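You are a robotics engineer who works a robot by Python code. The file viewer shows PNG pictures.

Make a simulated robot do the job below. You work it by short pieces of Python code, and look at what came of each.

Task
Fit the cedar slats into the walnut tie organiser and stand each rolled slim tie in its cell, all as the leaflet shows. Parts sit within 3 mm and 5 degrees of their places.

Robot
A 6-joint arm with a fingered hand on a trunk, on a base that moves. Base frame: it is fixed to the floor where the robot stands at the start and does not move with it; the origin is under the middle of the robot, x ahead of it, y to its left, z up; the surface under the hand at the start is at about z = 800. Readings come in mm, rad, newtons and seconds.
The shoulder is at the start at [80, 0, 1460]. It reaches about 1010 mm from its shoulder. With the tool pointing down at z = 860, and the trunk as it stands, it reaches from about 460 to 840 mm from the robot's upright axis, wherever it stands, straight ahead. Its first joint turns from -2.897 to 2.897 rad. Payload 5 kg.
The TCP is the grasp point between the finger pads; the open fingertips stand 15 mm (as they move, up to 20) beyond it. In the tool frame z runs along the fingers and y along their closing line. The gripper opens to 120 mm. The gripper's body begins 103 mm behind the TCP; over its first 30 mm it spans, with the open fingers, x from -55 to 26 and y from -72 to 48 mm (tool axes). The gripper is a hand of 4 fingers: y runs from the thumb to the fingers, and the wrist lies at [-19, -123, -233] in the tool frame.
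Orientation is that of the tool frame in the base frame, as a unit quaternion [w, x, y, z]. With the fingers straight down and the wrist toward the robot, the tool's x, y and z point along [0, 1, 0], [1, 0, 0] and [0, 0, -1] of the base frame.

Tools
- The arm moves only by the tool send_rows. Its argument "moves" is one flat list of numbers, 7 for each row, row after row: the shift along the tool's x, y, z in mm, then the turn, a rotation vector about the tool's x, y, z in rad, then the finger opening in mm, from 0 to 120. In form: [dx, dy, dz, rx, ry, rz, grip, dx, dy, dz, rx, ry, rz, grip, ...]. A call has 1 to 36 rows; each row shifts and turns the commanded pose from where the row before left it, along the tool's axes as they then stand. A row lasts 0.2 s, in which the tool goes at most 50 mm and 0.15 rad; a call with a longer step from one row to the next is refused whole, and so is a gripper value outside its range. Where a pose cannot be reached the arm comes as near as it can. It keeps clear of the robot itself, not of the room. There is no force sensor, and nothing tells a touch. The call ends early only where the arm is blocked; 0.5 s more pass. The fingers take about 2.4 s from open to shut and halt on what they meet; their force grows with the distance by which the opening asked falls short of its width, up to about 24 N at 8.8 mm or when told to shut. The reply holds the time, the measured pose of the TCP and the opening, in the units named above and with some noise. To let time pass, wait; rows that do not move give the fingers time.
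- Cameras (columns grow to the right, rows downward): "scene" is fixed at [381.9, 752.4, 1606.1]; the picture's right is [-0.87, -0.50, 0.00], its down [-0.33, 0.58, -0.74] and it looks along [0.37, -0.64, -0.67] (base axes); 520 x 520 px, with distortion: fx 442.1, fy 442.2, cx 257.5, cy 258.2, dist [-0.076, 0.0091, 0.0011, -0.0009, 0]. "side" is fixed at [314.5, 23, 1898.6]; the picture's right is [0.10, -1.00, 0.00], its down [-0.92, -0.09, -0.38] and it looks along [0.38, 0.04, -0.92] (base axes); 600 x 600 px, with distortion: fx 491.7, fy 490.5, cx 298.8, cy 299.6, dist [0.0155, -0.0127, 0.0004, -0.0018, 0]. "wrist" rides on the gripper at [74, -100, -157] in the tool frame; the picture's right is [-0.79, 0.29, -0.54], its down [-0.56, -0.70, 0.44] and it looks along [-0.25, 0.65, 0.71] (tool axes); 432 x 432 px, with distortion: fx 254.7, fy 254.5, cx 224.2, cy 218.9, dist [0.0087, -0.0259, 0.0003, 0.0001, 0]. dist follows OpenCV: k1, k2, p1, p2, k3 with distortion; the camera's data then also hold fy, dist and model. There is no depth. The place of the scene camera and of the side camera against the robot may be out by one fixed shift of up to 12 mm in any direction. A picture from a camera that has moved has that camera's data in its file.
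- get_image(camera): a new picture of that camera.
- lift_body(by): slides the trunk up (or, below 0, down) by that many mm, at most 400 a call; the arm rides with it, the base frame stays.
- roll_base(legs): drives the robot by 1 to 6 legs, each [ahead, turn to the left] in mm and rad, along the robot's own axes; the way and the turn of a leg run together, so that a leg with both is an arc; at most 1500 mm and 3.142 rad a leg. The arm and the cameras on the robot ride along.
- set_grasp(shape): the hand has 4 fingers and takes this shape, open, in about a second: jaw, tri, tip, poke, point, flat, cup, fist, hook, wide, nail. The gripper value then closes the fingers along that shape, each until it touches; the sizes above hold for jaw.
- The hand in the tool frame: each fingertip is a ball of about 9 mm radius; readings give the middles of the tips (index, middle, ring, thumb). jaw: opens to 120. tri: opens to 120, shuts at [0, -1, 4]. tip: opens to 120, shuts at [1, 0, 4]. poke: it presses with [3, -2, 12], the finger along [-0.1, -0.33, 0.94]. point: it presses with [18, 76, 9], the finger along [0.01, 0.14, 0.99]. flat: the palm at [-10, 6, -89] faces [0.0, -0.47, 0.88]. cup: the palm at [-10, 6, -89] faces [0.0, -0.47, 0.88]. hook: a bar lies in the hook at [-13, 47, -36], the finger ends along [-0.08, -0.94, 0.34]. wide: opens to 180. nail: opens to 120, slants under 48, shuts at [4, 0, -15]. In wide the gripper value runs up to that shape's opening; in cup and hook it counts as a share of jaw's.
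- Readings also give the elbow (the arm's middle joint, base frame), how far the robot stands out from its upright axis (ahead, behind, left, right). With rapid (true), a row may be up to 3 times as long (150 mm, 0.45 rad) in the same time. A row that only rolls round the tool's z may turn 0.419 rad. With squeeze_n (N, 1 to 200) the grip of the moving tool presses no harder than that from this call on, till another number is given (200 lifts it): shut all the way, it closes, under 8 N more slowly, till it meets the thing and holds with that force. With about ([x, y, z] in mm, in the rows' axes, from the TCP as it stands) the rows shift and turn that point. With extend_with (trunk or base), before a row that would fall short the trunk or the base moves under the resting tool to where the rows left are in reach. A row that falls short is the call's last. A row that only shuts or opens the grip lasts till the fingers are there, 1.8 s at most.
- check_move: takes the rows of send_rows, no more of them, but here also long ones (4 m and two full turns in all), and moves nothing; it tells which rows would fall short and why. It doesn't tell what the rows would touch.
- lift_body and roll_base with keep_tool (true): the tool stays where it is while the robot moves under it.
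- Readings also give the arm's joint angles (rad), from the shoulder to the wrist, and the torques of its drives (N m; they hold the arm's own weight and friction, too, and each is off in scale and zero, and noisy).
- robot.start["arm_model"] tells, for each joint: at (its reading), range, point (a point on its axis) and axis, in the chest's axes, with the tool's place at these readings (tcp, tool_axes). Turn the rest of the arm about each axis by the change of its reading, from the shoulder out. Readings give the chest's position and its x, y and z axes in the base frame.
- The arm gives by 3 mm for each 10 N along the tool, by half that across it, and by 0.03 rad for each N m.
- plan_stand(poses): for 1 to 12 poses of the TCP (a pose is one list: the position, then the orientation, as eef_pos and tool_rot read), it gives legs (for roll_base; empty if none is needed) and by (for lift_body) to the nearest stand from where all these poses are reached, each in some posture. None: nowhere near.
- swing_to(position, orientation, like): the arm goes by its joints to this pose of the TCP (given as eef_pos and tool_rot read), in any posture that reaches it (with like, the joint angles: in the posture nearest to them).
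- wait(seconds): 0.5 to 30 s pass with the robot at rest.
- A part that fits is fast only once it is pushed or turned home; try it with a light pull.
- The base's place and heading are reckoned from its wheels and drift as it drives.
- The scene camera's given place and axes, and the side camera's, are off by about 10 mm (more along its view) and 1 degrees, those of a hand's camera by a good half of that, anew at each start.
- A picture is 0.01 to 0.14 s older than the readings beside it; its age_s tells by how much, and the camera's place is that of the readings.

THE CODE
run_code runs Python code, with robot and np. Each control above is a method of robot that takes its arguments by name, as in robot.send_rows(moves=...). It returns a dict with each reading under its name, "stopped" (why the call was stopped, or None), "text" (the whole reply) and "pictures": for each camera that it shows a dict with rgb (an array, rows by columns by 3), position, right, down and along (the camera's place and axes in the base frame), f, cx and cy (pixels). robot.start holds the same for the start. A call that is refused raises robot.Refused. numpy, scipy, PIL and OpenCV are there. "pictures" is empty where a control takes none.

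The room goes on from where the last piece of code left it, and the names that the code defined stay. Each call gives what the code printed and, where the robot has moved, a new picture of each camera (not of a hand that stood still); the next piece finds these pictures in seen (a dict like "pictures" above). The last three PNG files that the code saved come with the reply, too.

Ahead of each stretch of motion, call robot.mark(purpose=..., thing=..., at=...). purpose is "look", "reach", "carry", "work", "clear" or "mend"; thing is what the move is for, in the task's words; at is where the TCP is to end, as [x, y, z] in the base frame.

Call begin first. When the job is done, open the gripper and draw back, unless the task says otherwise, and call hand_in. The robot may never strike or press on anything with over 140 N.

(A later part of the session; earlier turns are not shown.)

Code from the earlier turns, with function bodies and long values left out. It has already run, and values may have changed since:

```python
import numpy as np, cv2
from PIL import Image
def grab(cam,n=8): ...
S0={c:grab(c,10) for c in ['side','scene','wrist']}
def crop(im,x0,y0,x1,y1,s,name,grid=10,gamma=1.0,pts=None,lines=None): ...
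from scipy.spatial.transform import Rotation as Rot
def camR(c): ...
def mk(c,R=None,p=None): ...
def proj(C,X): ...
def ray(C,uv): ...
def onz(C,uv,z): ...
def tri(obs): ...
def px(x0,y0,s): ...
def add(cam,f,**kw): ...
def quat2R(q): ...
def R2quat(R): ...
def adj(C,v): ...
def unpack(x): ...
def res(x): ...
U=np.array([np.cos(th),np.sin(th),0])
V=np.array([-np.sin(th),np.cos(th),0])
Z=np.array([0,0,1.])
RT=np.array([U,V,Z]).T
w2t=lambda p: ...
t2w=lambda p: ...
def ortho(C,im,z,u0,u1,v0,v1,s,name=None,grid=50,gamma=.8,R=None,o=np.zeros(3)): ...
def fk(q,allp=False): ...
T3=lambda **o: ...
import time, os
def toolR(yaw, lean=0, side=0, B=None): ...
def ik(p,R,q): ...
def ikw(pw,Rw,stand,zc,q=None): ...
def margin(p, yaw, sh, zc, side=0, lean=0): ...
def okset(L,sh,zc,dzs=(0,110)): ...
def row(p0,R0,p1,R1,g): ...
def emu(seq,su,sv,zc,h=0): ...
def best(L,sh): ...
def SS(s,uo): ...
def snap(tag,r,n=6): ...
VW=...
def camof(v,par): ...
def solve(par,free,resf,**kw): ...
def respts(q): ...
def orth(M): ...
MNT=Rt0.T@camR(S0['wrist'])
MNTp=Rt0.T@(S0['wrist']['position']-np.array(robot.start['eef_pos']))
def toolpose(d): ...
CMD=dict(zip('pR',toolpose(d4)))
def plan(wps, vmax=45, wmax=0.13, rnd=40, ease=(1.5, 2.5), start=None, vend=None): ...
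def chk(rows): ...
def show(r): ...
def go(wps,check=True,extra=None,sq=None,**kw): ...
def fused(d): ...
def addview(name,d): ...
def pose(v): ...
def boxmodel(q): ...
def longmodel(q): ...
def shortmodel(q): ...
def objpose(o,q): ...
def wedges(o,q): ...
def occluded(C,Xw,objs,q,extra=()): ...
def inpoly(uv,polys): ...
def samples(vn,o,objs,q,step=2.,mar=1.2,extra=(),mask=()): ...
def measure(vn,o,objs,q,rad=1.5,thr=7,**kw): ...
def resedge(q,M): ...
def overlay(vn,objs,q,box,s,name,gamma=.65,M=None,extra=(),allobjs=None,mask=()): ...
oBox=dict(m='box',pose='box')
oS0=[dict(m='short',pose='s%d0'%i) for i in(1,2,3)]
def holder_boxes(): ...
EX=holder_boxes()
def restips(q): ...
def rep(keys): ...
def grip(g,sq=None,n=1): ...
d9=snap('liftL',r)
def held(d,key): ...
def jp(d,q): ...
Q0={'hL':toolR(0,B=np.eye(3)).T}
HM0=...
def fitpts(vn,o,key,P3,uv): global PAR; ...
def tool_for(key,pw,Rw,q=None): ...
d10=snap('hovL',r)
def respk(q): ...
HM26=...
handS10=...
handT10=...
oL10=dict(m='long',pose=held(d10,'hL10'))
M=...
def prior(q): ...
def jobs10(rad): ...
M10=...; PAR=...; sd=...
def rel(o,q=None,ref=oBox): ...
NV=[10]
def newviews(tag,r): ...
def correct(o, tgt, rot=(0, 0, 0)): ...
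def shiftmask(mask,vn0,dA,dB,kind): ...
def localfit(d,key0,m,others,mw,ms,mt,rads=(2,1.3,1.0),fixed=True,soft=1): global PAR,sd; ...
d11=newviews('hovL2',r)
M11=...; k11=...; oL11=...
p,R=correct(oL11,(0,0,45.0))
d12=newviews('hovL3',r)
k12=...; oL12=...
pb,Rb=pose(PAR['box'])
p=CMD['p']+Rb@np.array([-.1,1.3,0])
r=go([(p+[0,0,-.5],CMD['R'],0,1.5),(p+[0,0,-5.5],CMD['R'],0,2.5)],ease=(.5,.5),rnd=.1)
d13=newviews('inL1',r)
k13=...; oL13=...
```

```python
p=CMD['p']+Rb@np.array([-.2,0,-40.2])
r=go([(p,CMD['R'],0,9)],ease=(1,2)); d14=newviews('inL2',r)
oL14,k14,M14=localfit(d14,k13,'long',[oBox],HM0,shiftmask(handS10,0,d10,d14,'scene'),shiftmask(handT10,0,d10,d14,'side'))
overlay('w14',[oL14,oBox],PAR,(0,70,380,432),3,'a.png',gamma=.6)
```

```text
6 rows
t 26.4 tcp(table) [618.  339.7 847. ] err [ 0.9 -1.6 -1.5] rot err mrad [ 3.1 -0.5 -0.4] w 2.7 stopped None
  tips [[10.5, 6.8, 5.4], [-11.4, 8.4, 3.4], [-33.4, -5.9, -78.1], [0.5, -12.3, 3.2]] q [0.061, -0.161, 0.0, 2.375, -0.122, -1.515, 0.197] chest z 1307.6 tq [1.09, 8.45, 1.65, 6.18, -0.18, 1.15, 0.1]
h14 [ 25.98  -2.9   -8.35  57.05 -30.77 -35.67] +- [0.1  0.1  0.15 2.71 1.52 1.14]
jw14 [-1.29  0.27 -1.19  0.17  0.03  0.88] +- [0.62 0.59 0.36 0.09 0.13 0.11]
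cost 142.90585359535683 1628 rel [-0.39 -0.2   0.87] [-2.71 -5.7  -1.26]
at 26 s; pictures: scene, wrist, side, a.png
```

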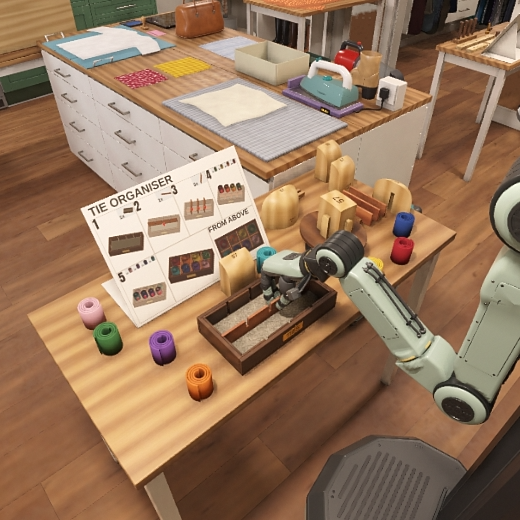

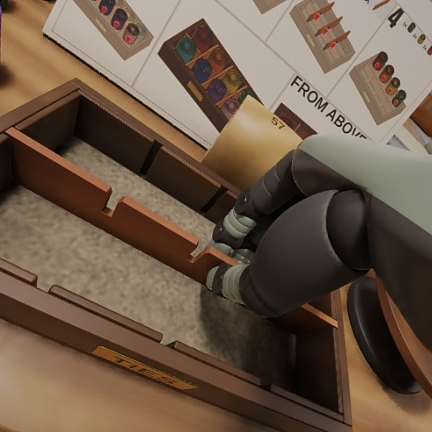

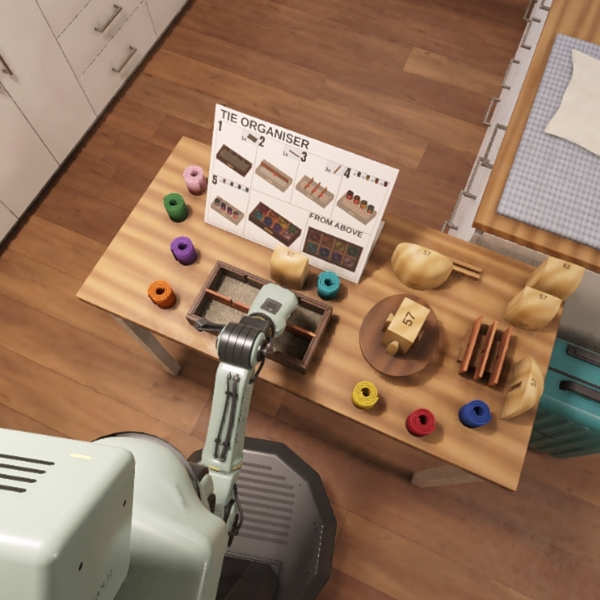

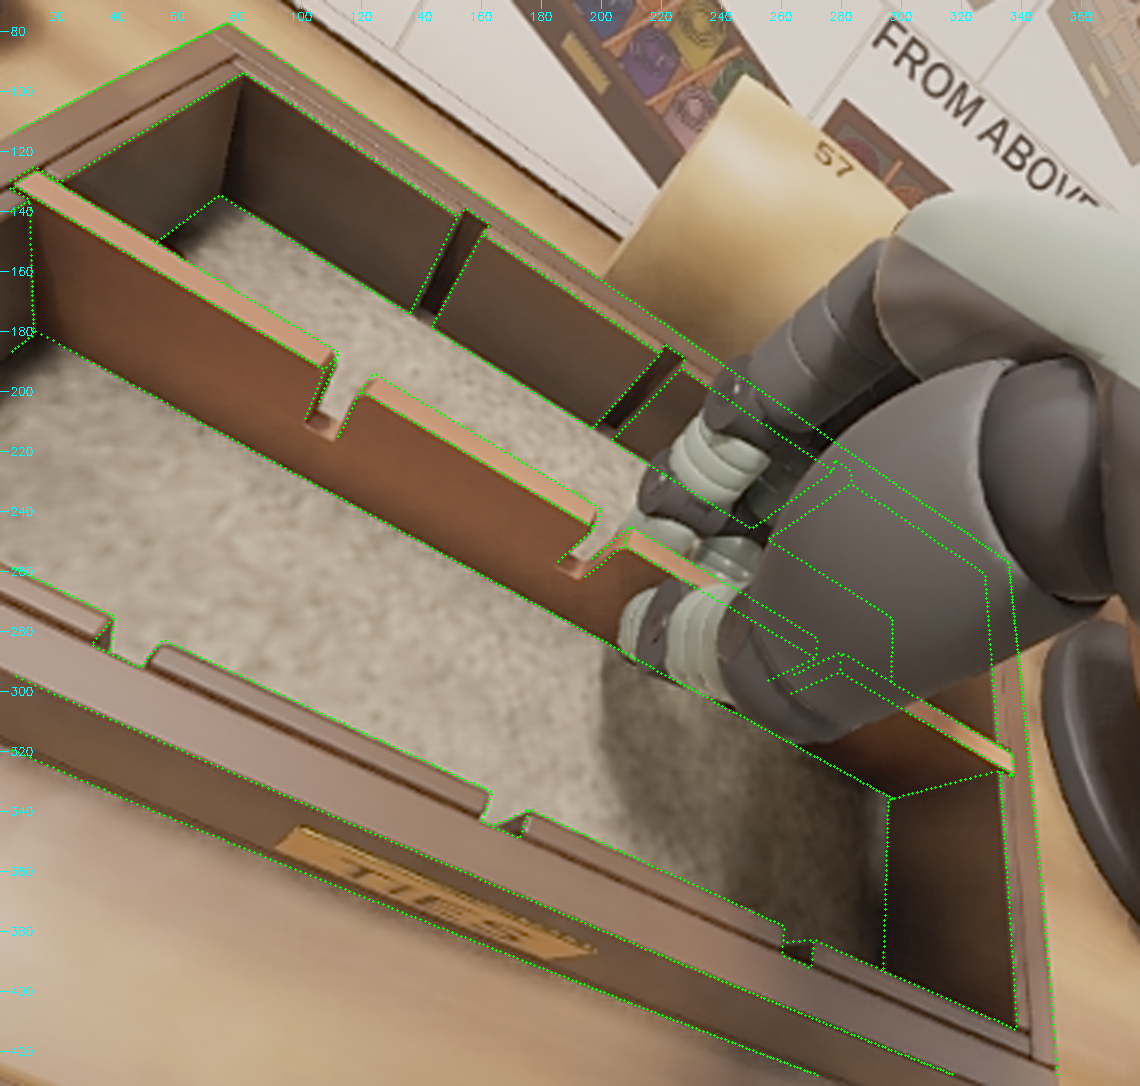

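```python
robot.mark(purpose='clear',thing='long cedar slat',at=[float(a) for a in CMD['p']+[0,0,215]])
r=grip(20)
r=robot.lift_body(by=215); CMD['p']=CMD['p']+[0,0,215]; show(r); d15=newviews('upL',r)
def toolview(vn,d,x,name=None,s=3):
    C=camof(VW[vn],PAR); R=d['R']; B=np.array([-R[:,2],-R[:,1],R[:,0]]).T
    return ortho(C,VW[vn]['c']['f32'],x,-30,200,-100,150,s,name,grid=20,R=B,o=d['p'])
im=np.hstack([toolview('scene9',d9,0),toolview('scene15',d15,0)]); Image.fromarray(im).save('a.png')
im=np.hstack([toolview('w15',d15,0),toolview('w15',d15,11)]); Image.fromarray(im).save('b.png')
```

```text
t 27.7 tcp(table) [617.8 339.8 846.8] err [ 0.7 -1.6 -1.7] rot err mrad [ 3.1 -0.5 -0.4] w 21.0 stopped None
  tips [[11.5, 19.0, 4.9], [-10.9, 18.7, 3.5], [-33.3, -8.0, -67.6], [-0.4, -21.2, 3.0]] q [0.063, -0.161, 0.0, 2.375, -0.122, -1.517, 0.197] chest z 1307.6 tq [1.37, 9.0, 1.35, 5.88, -0.27, 1.69, 0.23]
t 30.9 tcp(table) [ 617.6  341.7 1062.6] err [ 0.6  0.4 -0.9] rot err mrad [ 3.1 -0.5 -0.4] w 20.7 stopped None
  tips [[11.5, 19.0, 4.9], [-10.9, 18.7, 3.5], [-32.8, -8.0, -66.4], [-0.4, -19.7, 3.0]] q [0.063, -0.155, 0.0, 2.381, -0.12, -1.525, 0.195] chest z 1518.2 tq [1.47, 9.94, 1.97, 5.29, -0.29, 1.61, 0.13]
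at 31 s; pictures: scene, wrist, side, a.png, b.png
```

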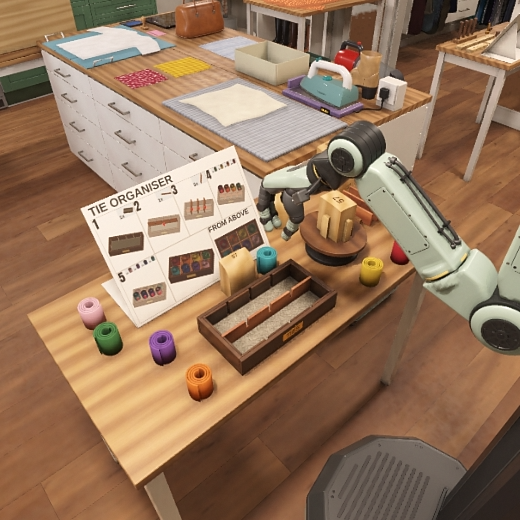

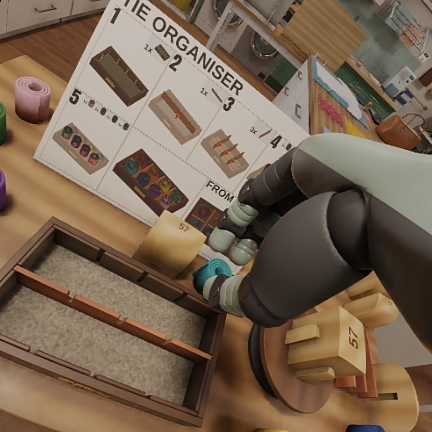

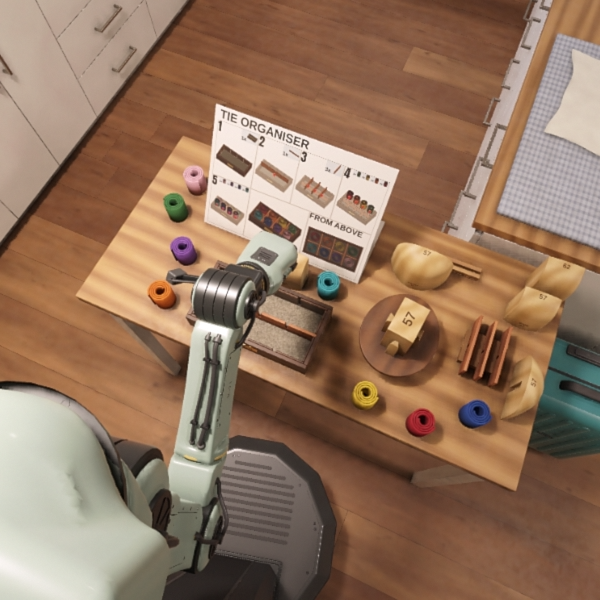

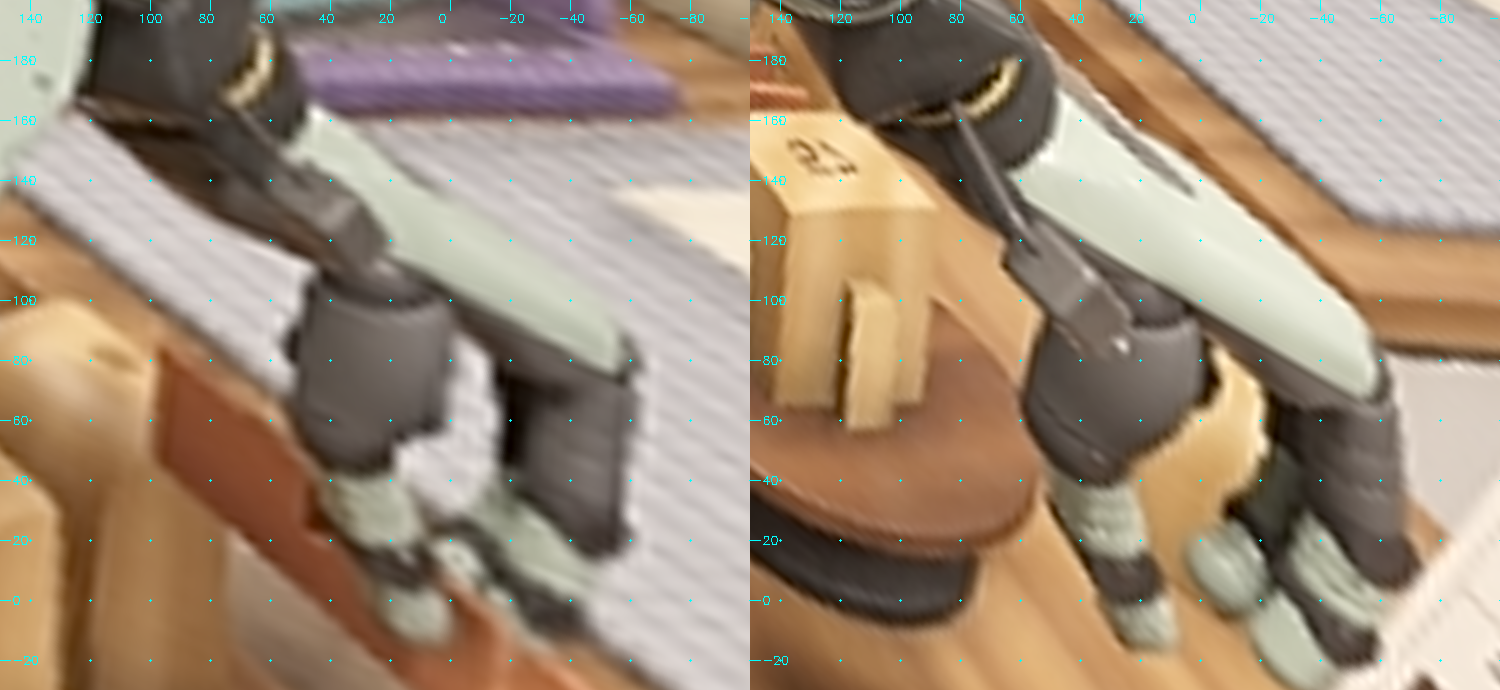

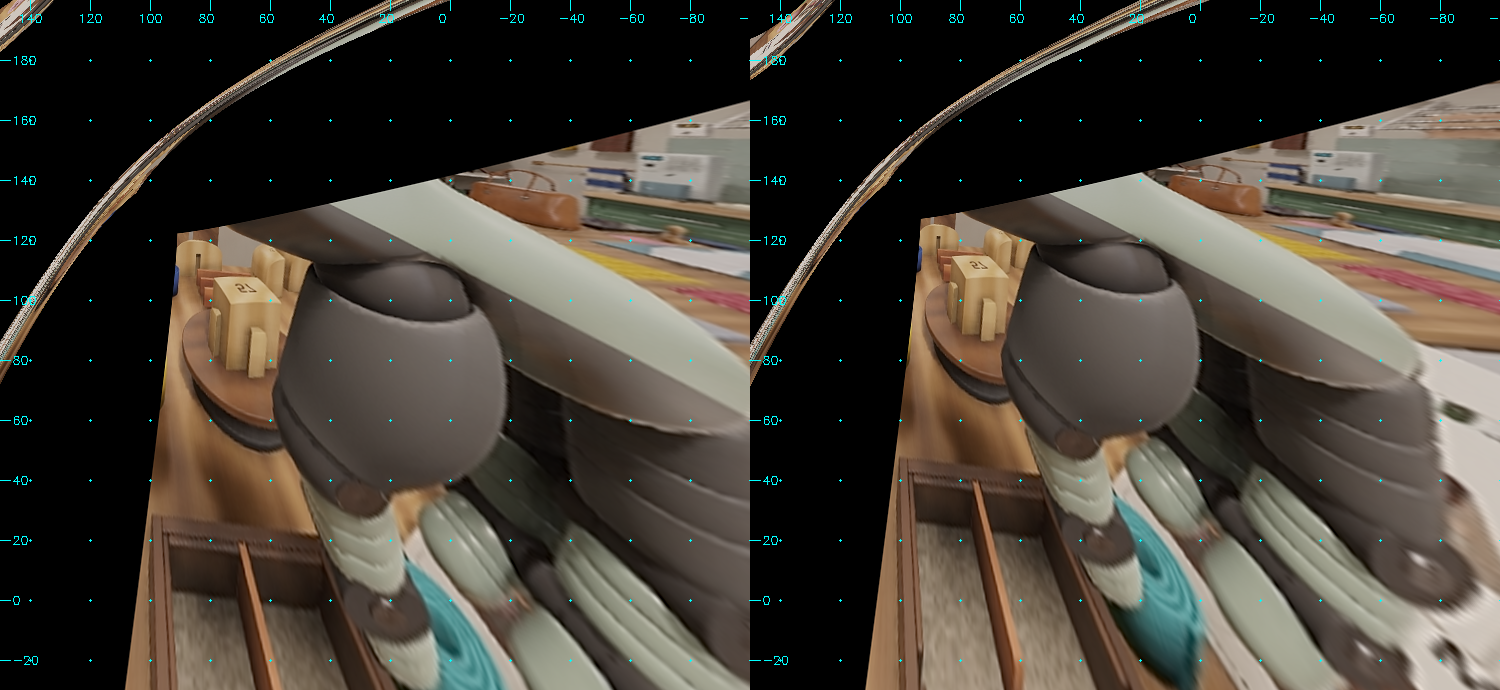

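```python
SH=w2t([210.6+80*np.cos(.0718),194.6-80*np.sin(.0718),0])[:2]; print(SH)
for side in (0,6,10,14):
    print(side,[tuple(np.round(margin(p,-90,SH,1518,side),2)[:2].tolist()) for p in [(781,-166,845),(781,-98,845),(652,298,850),(652,434,850),(652,434,905),(720,200,1000),(760,0,1010)]])
    R=toolR(-90,0,side,B=np.eye(3)); Cc=mk(S0['wrist'],MNT,MNTp)
    print('   ',proj(Cc,np.array([(33,3,5),(33,3,-38),(-105,3,5),(-105,3,-38),(-36,3,-38)])@R).round().tolist())
im=[]
for vn in ('scene','w15'):
    B=np.array([Z,U,V]).T
    im.append(ortho(camof(VW[vn],PAR),VW[vn]['c']['f32'],-210,790,930,600,830,3,None,grid=20,R=B))
Image.fromarray(np.hstack(im)).save('a.png')
crop(d15['wrist']['f32'],280,280,432,432,7,'b.png',gamma=.7)
```

```text
[216.41 270.49]
0 [(-20.61, 0.0), (4.56, 1.06), (126.37, 0.32), (80.21, 0.25), (114.71, 0.1), (182.62, 0.15), (136.87, 0.42)]
    [[193.0, 251.0], [169.0, 269.0], [326.0, 336.0], [289.0, 342.0], [234.0, 308.0]]
6 [(-5.51, 0.0), (20.18, 1.08), (140.0, 0.39), (92.87, 0.28), (128.37, 0.15), (201.55, 0.22), (156.03, 0.48)]
    [[190.0, 252.0], [172.0, 273.0], [336.0, 334.0], [300.0, 342.0], [240.0, 309.0]]
10 [(3.27, 1.29), (29.27, 1.12), (147.51, 0.43), (99.83, 0.31), (136.06, 0.18), (212.95, 0.27), (167.69, 0.53)]
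    [[189.0, 253.0], [174.0, 275.0], [342.0, 332.0], [308.0, 342.0], [243.0, 310.0]]
14 [(10.92, 1.32), (37.21, 1.17), (153.66, 0.48), (105.53, 0.34), (142.53, 0.21), (223.23, 0.33), (178.34, 0.59)]
    [[187.0, 255.0], [176.0, 277.0], [349.0, 330.0], [315.0, 341.0], [247.0, 310.0]]
at 31 s; pictures: a.png, b.png
```

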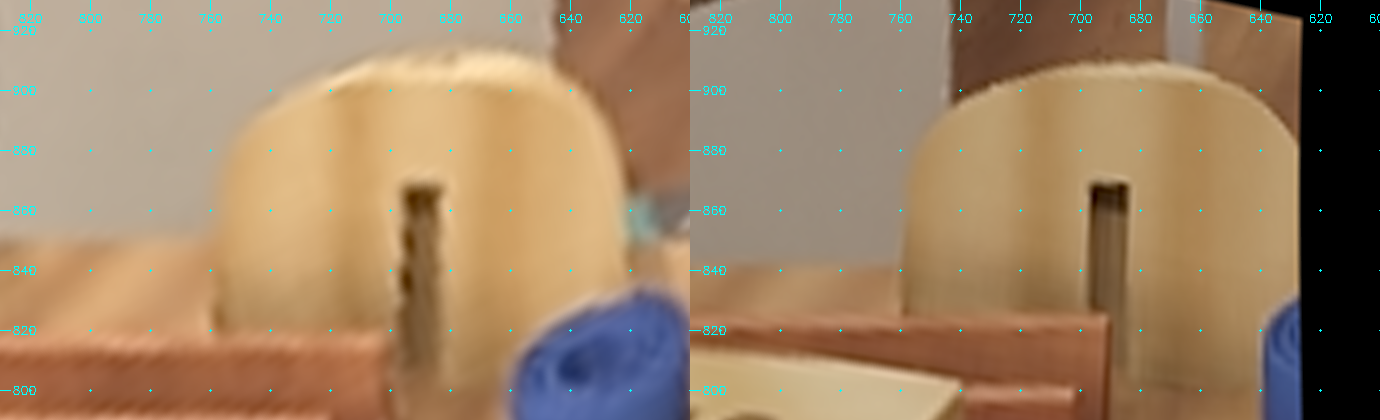

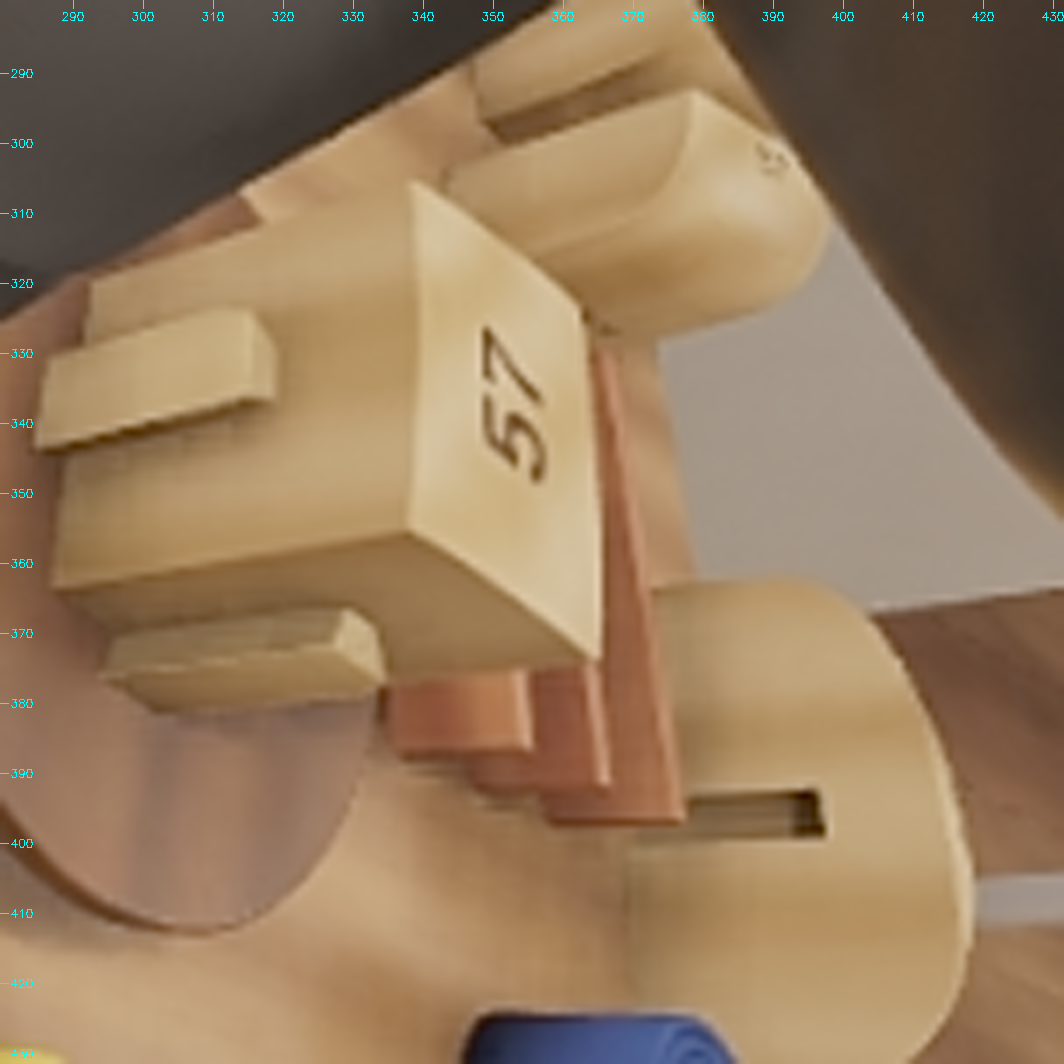

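```python
def shortgrasp(key,off,side,top=5.,yo=2.2,lean=-3.):
    ps,Rs=pose(PAR[key]); yaw=np.degrees(PAR[key][5])
    return ps+RT@Rot.from_rotvec([0,0,PAR[key][5]]).as_matrix()@np.array([off,-yo,-top]),toolR(-90+yaw,lean,side)
gp,Rg=shortgrasp('s30',42,5); print(w2t(gp))
robot.mark(purpose='reach',thing='short cedar slat',at=[float(a) for a in gp])
r=go([(t2w([765,10,1030]),toolR(-62,-2,4),13),(gp+[0,0,150],Rg,13),(gp+[0,0,100],Rg,13)],rnd=[70,25]); d16=newviews('overS3',r)
r=robot.lift_body(by=-50); CMD['p']=CMD['p']+[0,0,-50]; show(r); d17=newviews('overS3b',r)
overlay('w17',oS0,PAR,(80,180,380,432),4,'a.png',extra=EX)
crop(d17['scene']['f32'],310,110,430,240,8,'b.png',gamma=.8)
```

```text
[ 786.98 -165.57  845.94]
16 rows
t 34.6 tcp(table) [ 787.6 -166.7  943.8] err [ 0.6 -1.2 -2.1] rot err mrad [-1.8  4.   5.9] w 13.4 stopped None
  tips [[10.6, 15.5, 5.2], [-10.6, 15.6, 4.4], [-32.8, -8.0, -66.4], [0.5, -17.3, 3.7]] q [0.766, 0.628, 0.0, 0.929, -0.604, -1.162, 1.197] chest z 1518.3 tq [0.9, 28.17, 1.44, 5.9, -1.27, 1.08, 0.13]
t 35.6 tcp(table) [ 787.2 -165.2  893.1] err [ 0.2  0.4 -2.8] rot err mrad [-1.8  4.   5.9] w 13.4 stopped None
  tips [[10.6, 15.5, 5.2], [-10.6, 15.6, 4.4], [-32.8, -8.0, -66.4], [0.5, -17.3, 3.7]] q [0.766, 0.63, 0.0, 0.92, -0.604, -1.157, 1.201] chest z 1469.8 tq [1.06, 29.55, 1.57, 5.67, -1.33, 1.23, 0.13]
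at 36 s; pictures: scene, wrist, side, a.png, b.png
```

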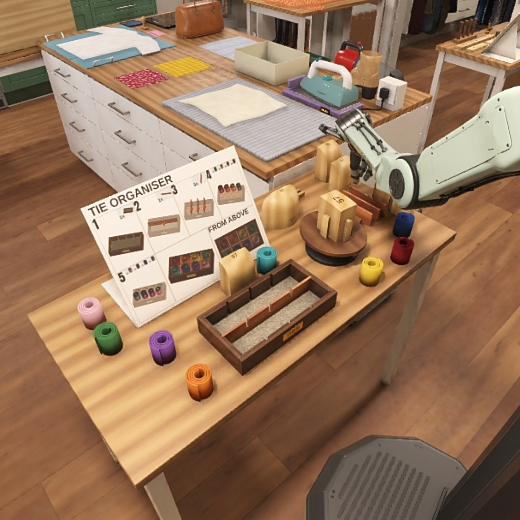

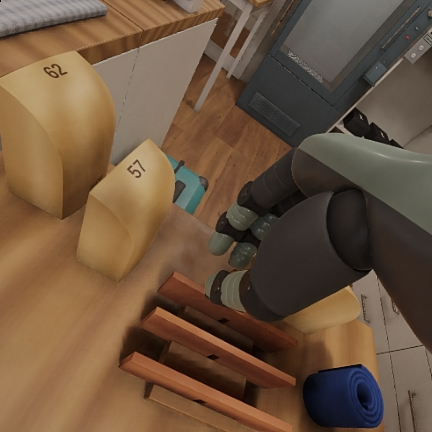

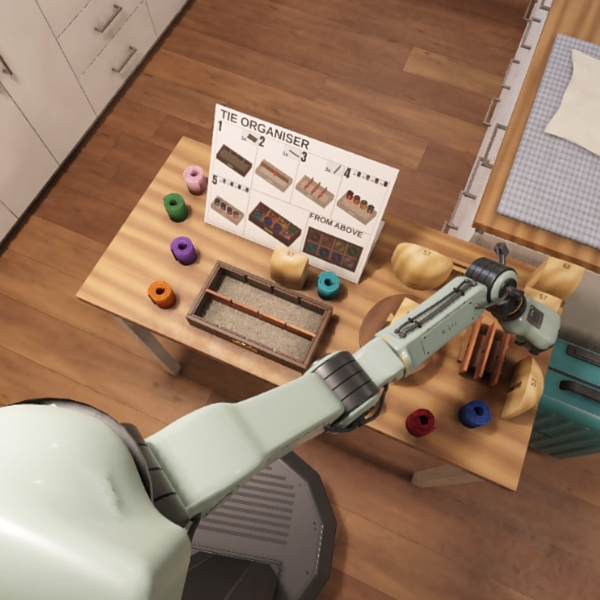

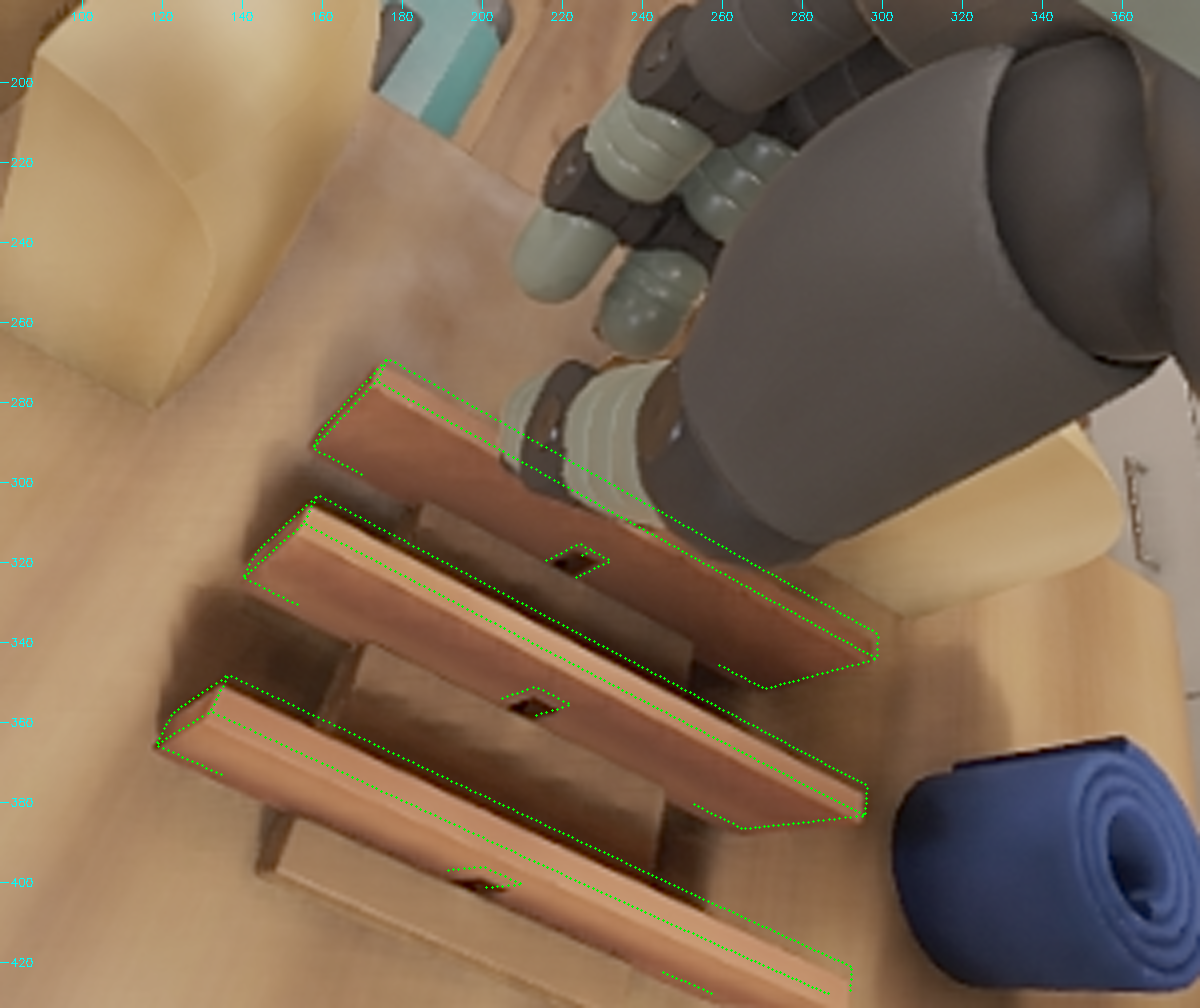

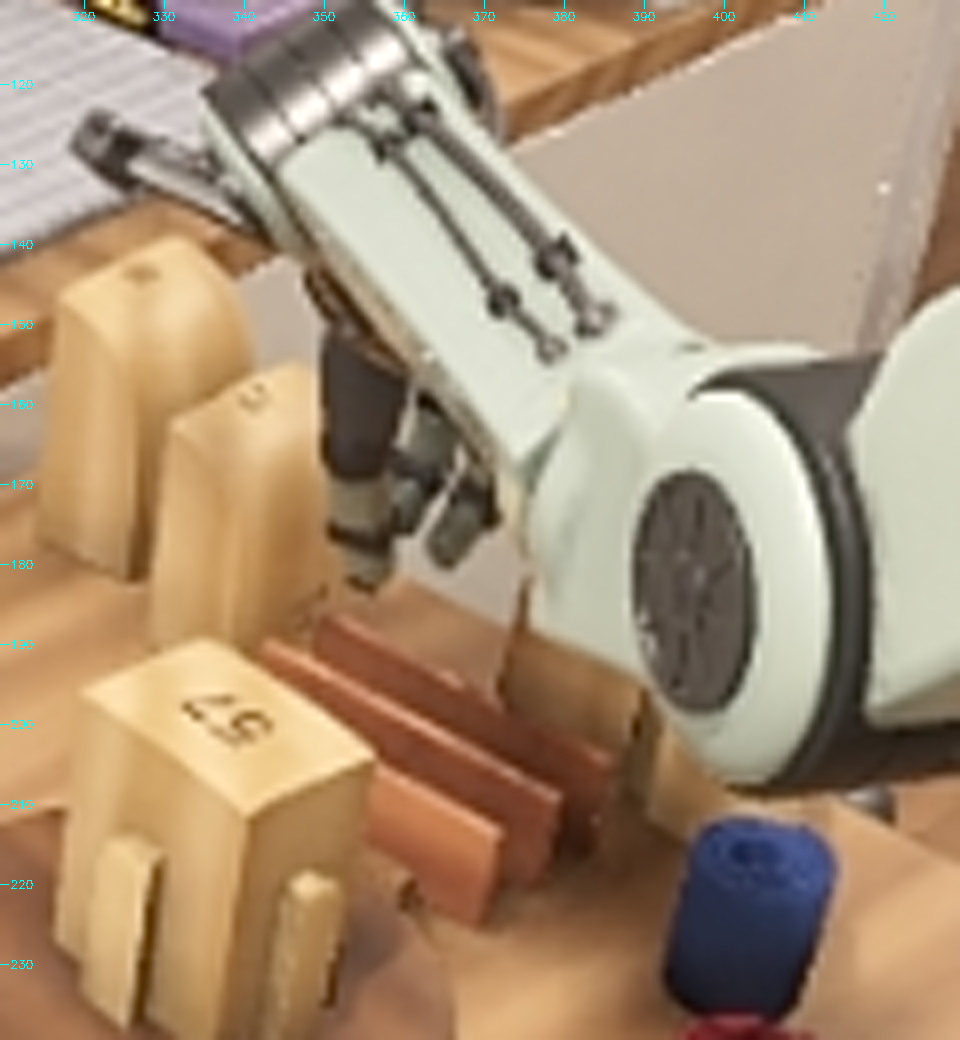

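```python
HM13=[[(200,285),(206,272),(225,266),(226,256),(205,250),(212,222),(240,175),(300,130),(432,130),(432,360),(345,295),(285,320),(268,324),(240,312),(208,302)]]
EX=[((925,-64,800),(940.0,52,815)),((700,-180,800),(790,-76,818))]
def pull(vn,objs,allo,mask,rads=(3,2,1.3),extra=()):
    global PAR
    j=VW[vn]['jit']; keep=PAR[j].copy()
    for rad in rads:
        Ml=[measure(vn,o,allo,PAR,rad=rad,mask=mask,extra=extra) for o in objs]
        PAR,_,s=solve(PAR,[j],lambda q:np.r_[resedge(q,Ml),q[j]/([.005]*3+[3.]*3)],max_nfev=10)
    print(vn,PAR[j]*([1000]*3+[1]*3),s.cost,len(s.fun))
    return [measure(vn,o,allo,PAR,rad=1.1,mask=mask,extra=extra) for o in objs]
PAR['longB']=np.r_[PAR['box'][:2],PAR['box'][2]+.25,0,0,PAR['box'][5]]; oLB=dict(m='long',pose='longB')
PAR['shortd'][3:]=[8.3,21.5]
M15=pull('w15',[oBox,oLB],[oBox,oLB],HM26)
M16=pull('w16',oS0,oS0,HM13,extra=EX); M17=pull('w17',oS0,oS0,HM13,extra=EX)
MB=[m for m in M11+M14 if m['vn'][0]=='w' and m['o'] is oBox]
M15+=[measure(vn,oLB,[oBox,oLB],PAR,rad=1.1) for vn in('side17','scene17')]
MG=M+M10+MB+M15+M16+M17
prior2=prior
def prior(q): return np.r_[prior2(q),q['longB'][3:5]/[.001,.02],(q['longB'][2]-(q['box'][2]-q['boxd'][5]+q['longd'][2]))/.5]
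free=[k for k in PAR if not (k[0]=='h' and k[1].isdigit()) and k not in('jw8','jw12','jw13')]
t0=time.time()
PAR,sd,s=solve(PAR,free,lambda q:np.r_[respts(q)*.7,resedge(q,MG),restips(q),prior(q)],max_nfev=10); print(time.time()-t0,s.cost,len(s.fun))
rep([k for k in free if k!='X']); print(restips(PAR)); print(rel(oLB))
overlay('w17',oS0,PAR,(110,250,320,432),6,'a.png',extra=EX,M=M17)
```

```text
w15 [-1.37  1.51 -0.36  0.16  0.13 -0.72] 94.63567250306018 1075
w16 [ 5.58  4.01 -1.87  0.19 -2.49  0.26] 44.665871632457225 526
w17 [ 6.08  1.42 -1.08 -0.69 -2.98  0.55] 51.66245866331329 528
53.60185766220093 769.0741631394378 11064
side [-2.03  1.03  0.25  0.99  6.08 -7.61] +- [1.32 1.67 1.21 1.78 1.75 1.37]
scene [ 2.37 -2.86  5.62 -2.92 -1.03  5.28] +- [1.04 1.36 1.15 1.61 1.05 1.65]
mount [ 0.29 10.96 -0.97 -2.62  5.77 -0.62] +- [1.13 1.12 1.01 0.57 0.59 0.88]
b0 [-4.2   0.67  0.  ] +- [1.24 1.48 0.  ]
b1 [-5.04  2.68 -0.02] +- [1.11 1.53 0.  ]
b2 [-2.17 -0.46 -0.02] +- [1.42 1.61 0.  ]
zs [803.31 854.93 860.18 850.87 847.41 964.22] +- [1.15 1.4  1.19 1.43 2.17 1.22]
jwrist [ 0.06  0.58  0.06 -0.04  0.   -0.07] +- [1.18 1.33 1.49 0.8  0.8  0.54]
jw2 [-0.04  0.82 -0.12 -0.04  0.02 -0.51] +- [1.26 1.34 1.5  0.8  0.8  0.59]
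jw3 [ 2.4  -2.21 -0.05 -0.12 -0.04 -0.21] +- [2.41 2.43 1.47 0.8  0.78 0.54]
jw4 [-0.21  0.15  1.47 -0.39 -0.01  0.07] +- [0.77 0.86 0.95 0.48 0.39 0.34]
jw5 [ 0.13  0.43 -0.95 -0.32 -0.03  0.02] +- [0.83 0.94 1.01 0.46 0.4  0.45]
boxd [ 78.53 146.52  52.41   8.18   5.05  43.02   7.71  68.02] +- [0.08 0.13 0.32 0.05 0.04 0.1  0.06 0.06]
box [616.76 366.69 855.93   0.02   2.05  -2.7 ] +- [0.62 0.48 0.98 0.69 1.27 1.2 ]
longd [274.52   5.91  43.46   8.16  20.63] +- [0.31 0.04 0.19 0.1  3.09]
long0 [939.02  -9.03 849.76  -5.11  -4.13 -26.62] +- [0.54 0.54 1.01 2.14 3.15 1.77]
shortd [138.16   5.89  43.45   7.2   22.54] +- [0.27 0.05 0.2  0.26 0.33]
s10 [745.83 -95.67 850.27  -3.16  -0.91   6.85] +- [0.38 0.46 0.98 2.34 2.39 1.64]
s20 [ 746.06 -129.63  850.56   -2.81    0.37    6.08] +- [0.38 0.46 0.96 2.65 2.38 1.71]
s30 [ 746.15 -163.56  850.45   -3.1    -2.15    8.61] +- [0.39 0.48 0.97 4.11 2.71 2.06]
jw6 [ 0.53 -0.55 -0.44  0.34  0.29 -0.  ] +- [1.01 1.07 0.86 0.4  0.41 0.38]
jw7 [-0.01 -0.06  1.13 -0.1  -0.23  0.17] +- [0.92 0.95 1.03 0.36 0.38 0.38]
jw9 [ 0.5   0.09 -0.03 -0.05  0.22 -0.22] +- [1.09 0.96 0.93 0.38 0.43 0.43]
hL [ 25.29  -2.63  -8.34  59.42 -18.45 -49.91] +- [0.45 0.51 0.95 3.25 1.29 1.47]
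jw10 [-0.03  0.08 -0.67  0.59 -0.11 -0.01] +- [0.71 0.72 0.64 0.35 0.28 0.29]
hL10 [ 25.31  -2.56  -8.33  57.61 -20.68 -46.84] +- [0.45 0.51 0.95 3.17 1.26 1.45]
jw11 [-0.02  0.17  0.07 -0.08 -0.18  0.07] +- [0.73 0.72 0.62 0.34 0.28 0.29]
jw14 [-0.47  0.17 -1.06  0.26  0.08  0.78] +- [0.72 0.69 0.66 0.34 0.28 0.31]
jw15 [-0.38 -0.4   0.43 -0.6   0.07 -1.05] +- [0.82 0.87 0.66 0.45 0.36 0.34]
jw16 [-0.09  0.16 -0.02 -0.    0.05  0.11] +- [0.91 0.91 0.78 0.39 0.43 0.37]
jw17 [-0.19  0.19  0.25 -0.22 -0.64  0.08] +- [0.94 0.92 0.8  0.41 0.49 0.35]
longB [616.1  366.46 856.14   0.07  -7.65  -1.9 ] +- [0.64 0.51 1.04 0.98 3.82 1.4 ]
[ 0.41  0.55  0.39  0.84  0.96 -0.09  0.37  0.02 -0.52 -1.16  0.57  1.12  0.41  0.39  0.64 -0.04]
(array([-0.66, -0.24,  0.2 ]), array([ 0.07, -9.7 ,  0.8 ]))
at 36 s; pictures: a.png
```

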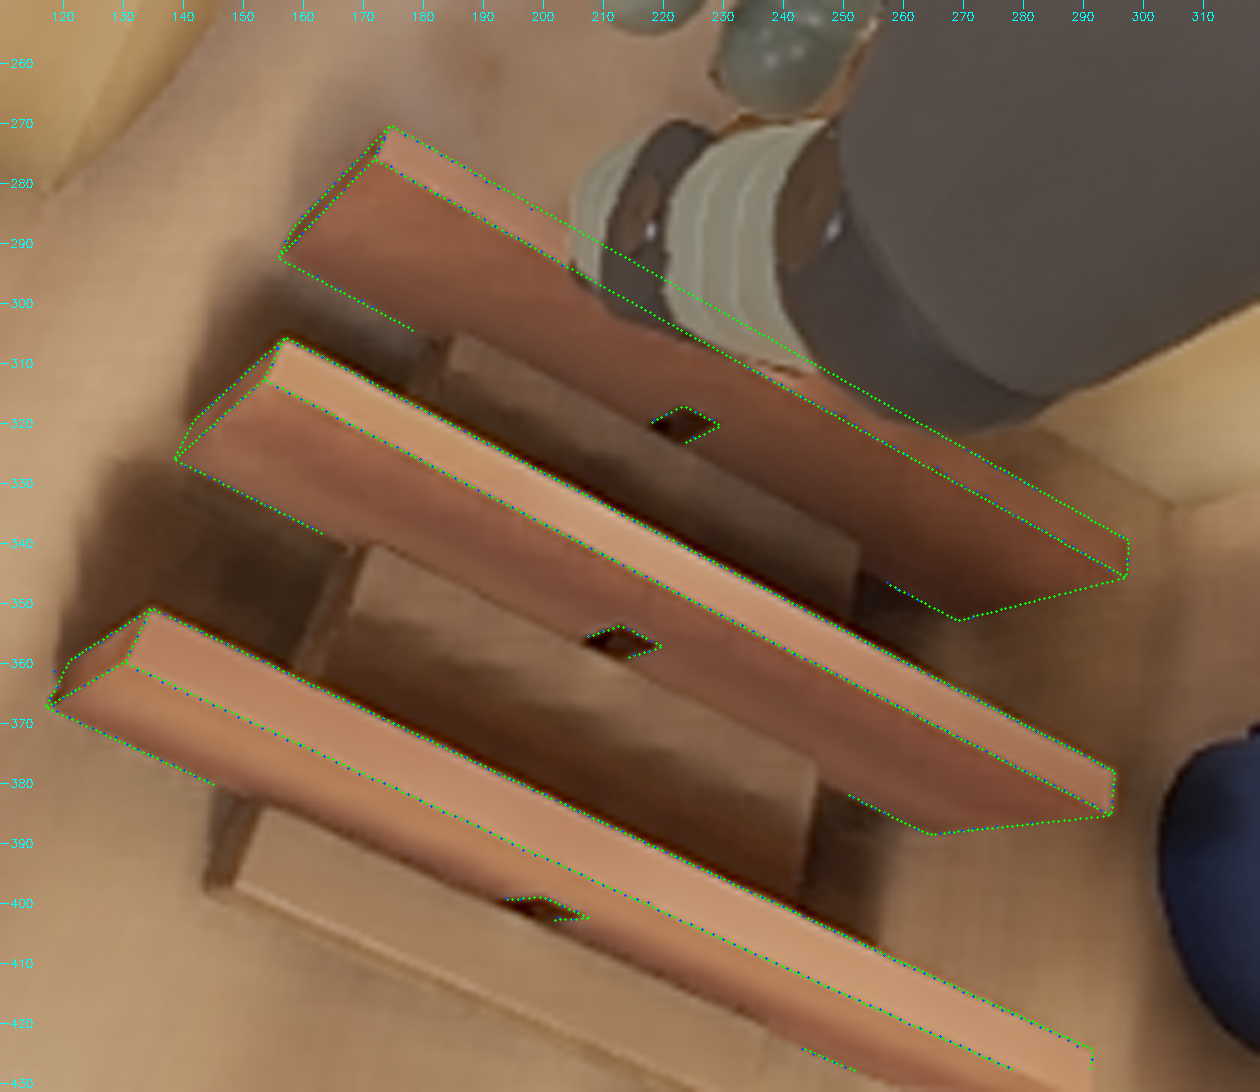

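```python
def cmd_for(d,pt,Rt):
    # command that brings the true tool pose to (pt,Rt), keeping the present offset
    p,R=jp(d,PAR); return pt+(CMD['p']-p),Rt@R.T@CMD['R']
gp,Rg=shortgrasp('s30',42,5,yo=3.0); p,R=cmd_for(d17,gp,Rg); print(w2t(gp),w2t(p))
r=go([(p+[0,0,18],R,13,20),(p,R,13,10)],rnd=8,ease=(1,1.5)); d18=newviews('atS3',r)
M18=pull('w18',oS0,oS0,HM13,extra=EX); pj,Rj=jp(d18,PAR); print(w2t(pj-gp))
overlay('w18',oS0,PAR,(110,180,350,400),5,'a.png',extra=EX,mask=HM13)
crop(d18['scene']['f32'],330,150,420,240,10,'b.png',gamma=.7); crop(d18['side']['f32'],440,280,570,430,7,'c.png',gamma=.8)
```

```text
[ 788.17 -166.2   845.45] [ 787.84 -164.61  847.33]
5 rows
t 37.0 tcp(table) [ 789.3 -166.7  844.7] err [ 1.4 -2.1 -2.6] rot err mrad [1.  1.9 6.6] w 13.4 stopped None
  tips [[10.6, 15.5, 5.2], [-10.6, 15.6, 4.4], [-32.8, -8.0, -66.4], [0.5, -17.3, 3.7]] q [0.766, 0.688, 0.0, 0.663, -0.661, -1.0, 1.34] chest z 1470.8 tq [2.16, 27.96, 1.8, 5.89, -1.14, 0.87, 0.13]
w18 [ 2.69 -3.58 -1.44 -0.58 -1.21  1.01] 19.41698236783651 590
[ 0.92 -1.18 -0.  ]
at 37 s; pictures: scene, wrist, side, a.png, b.png, c.png
```

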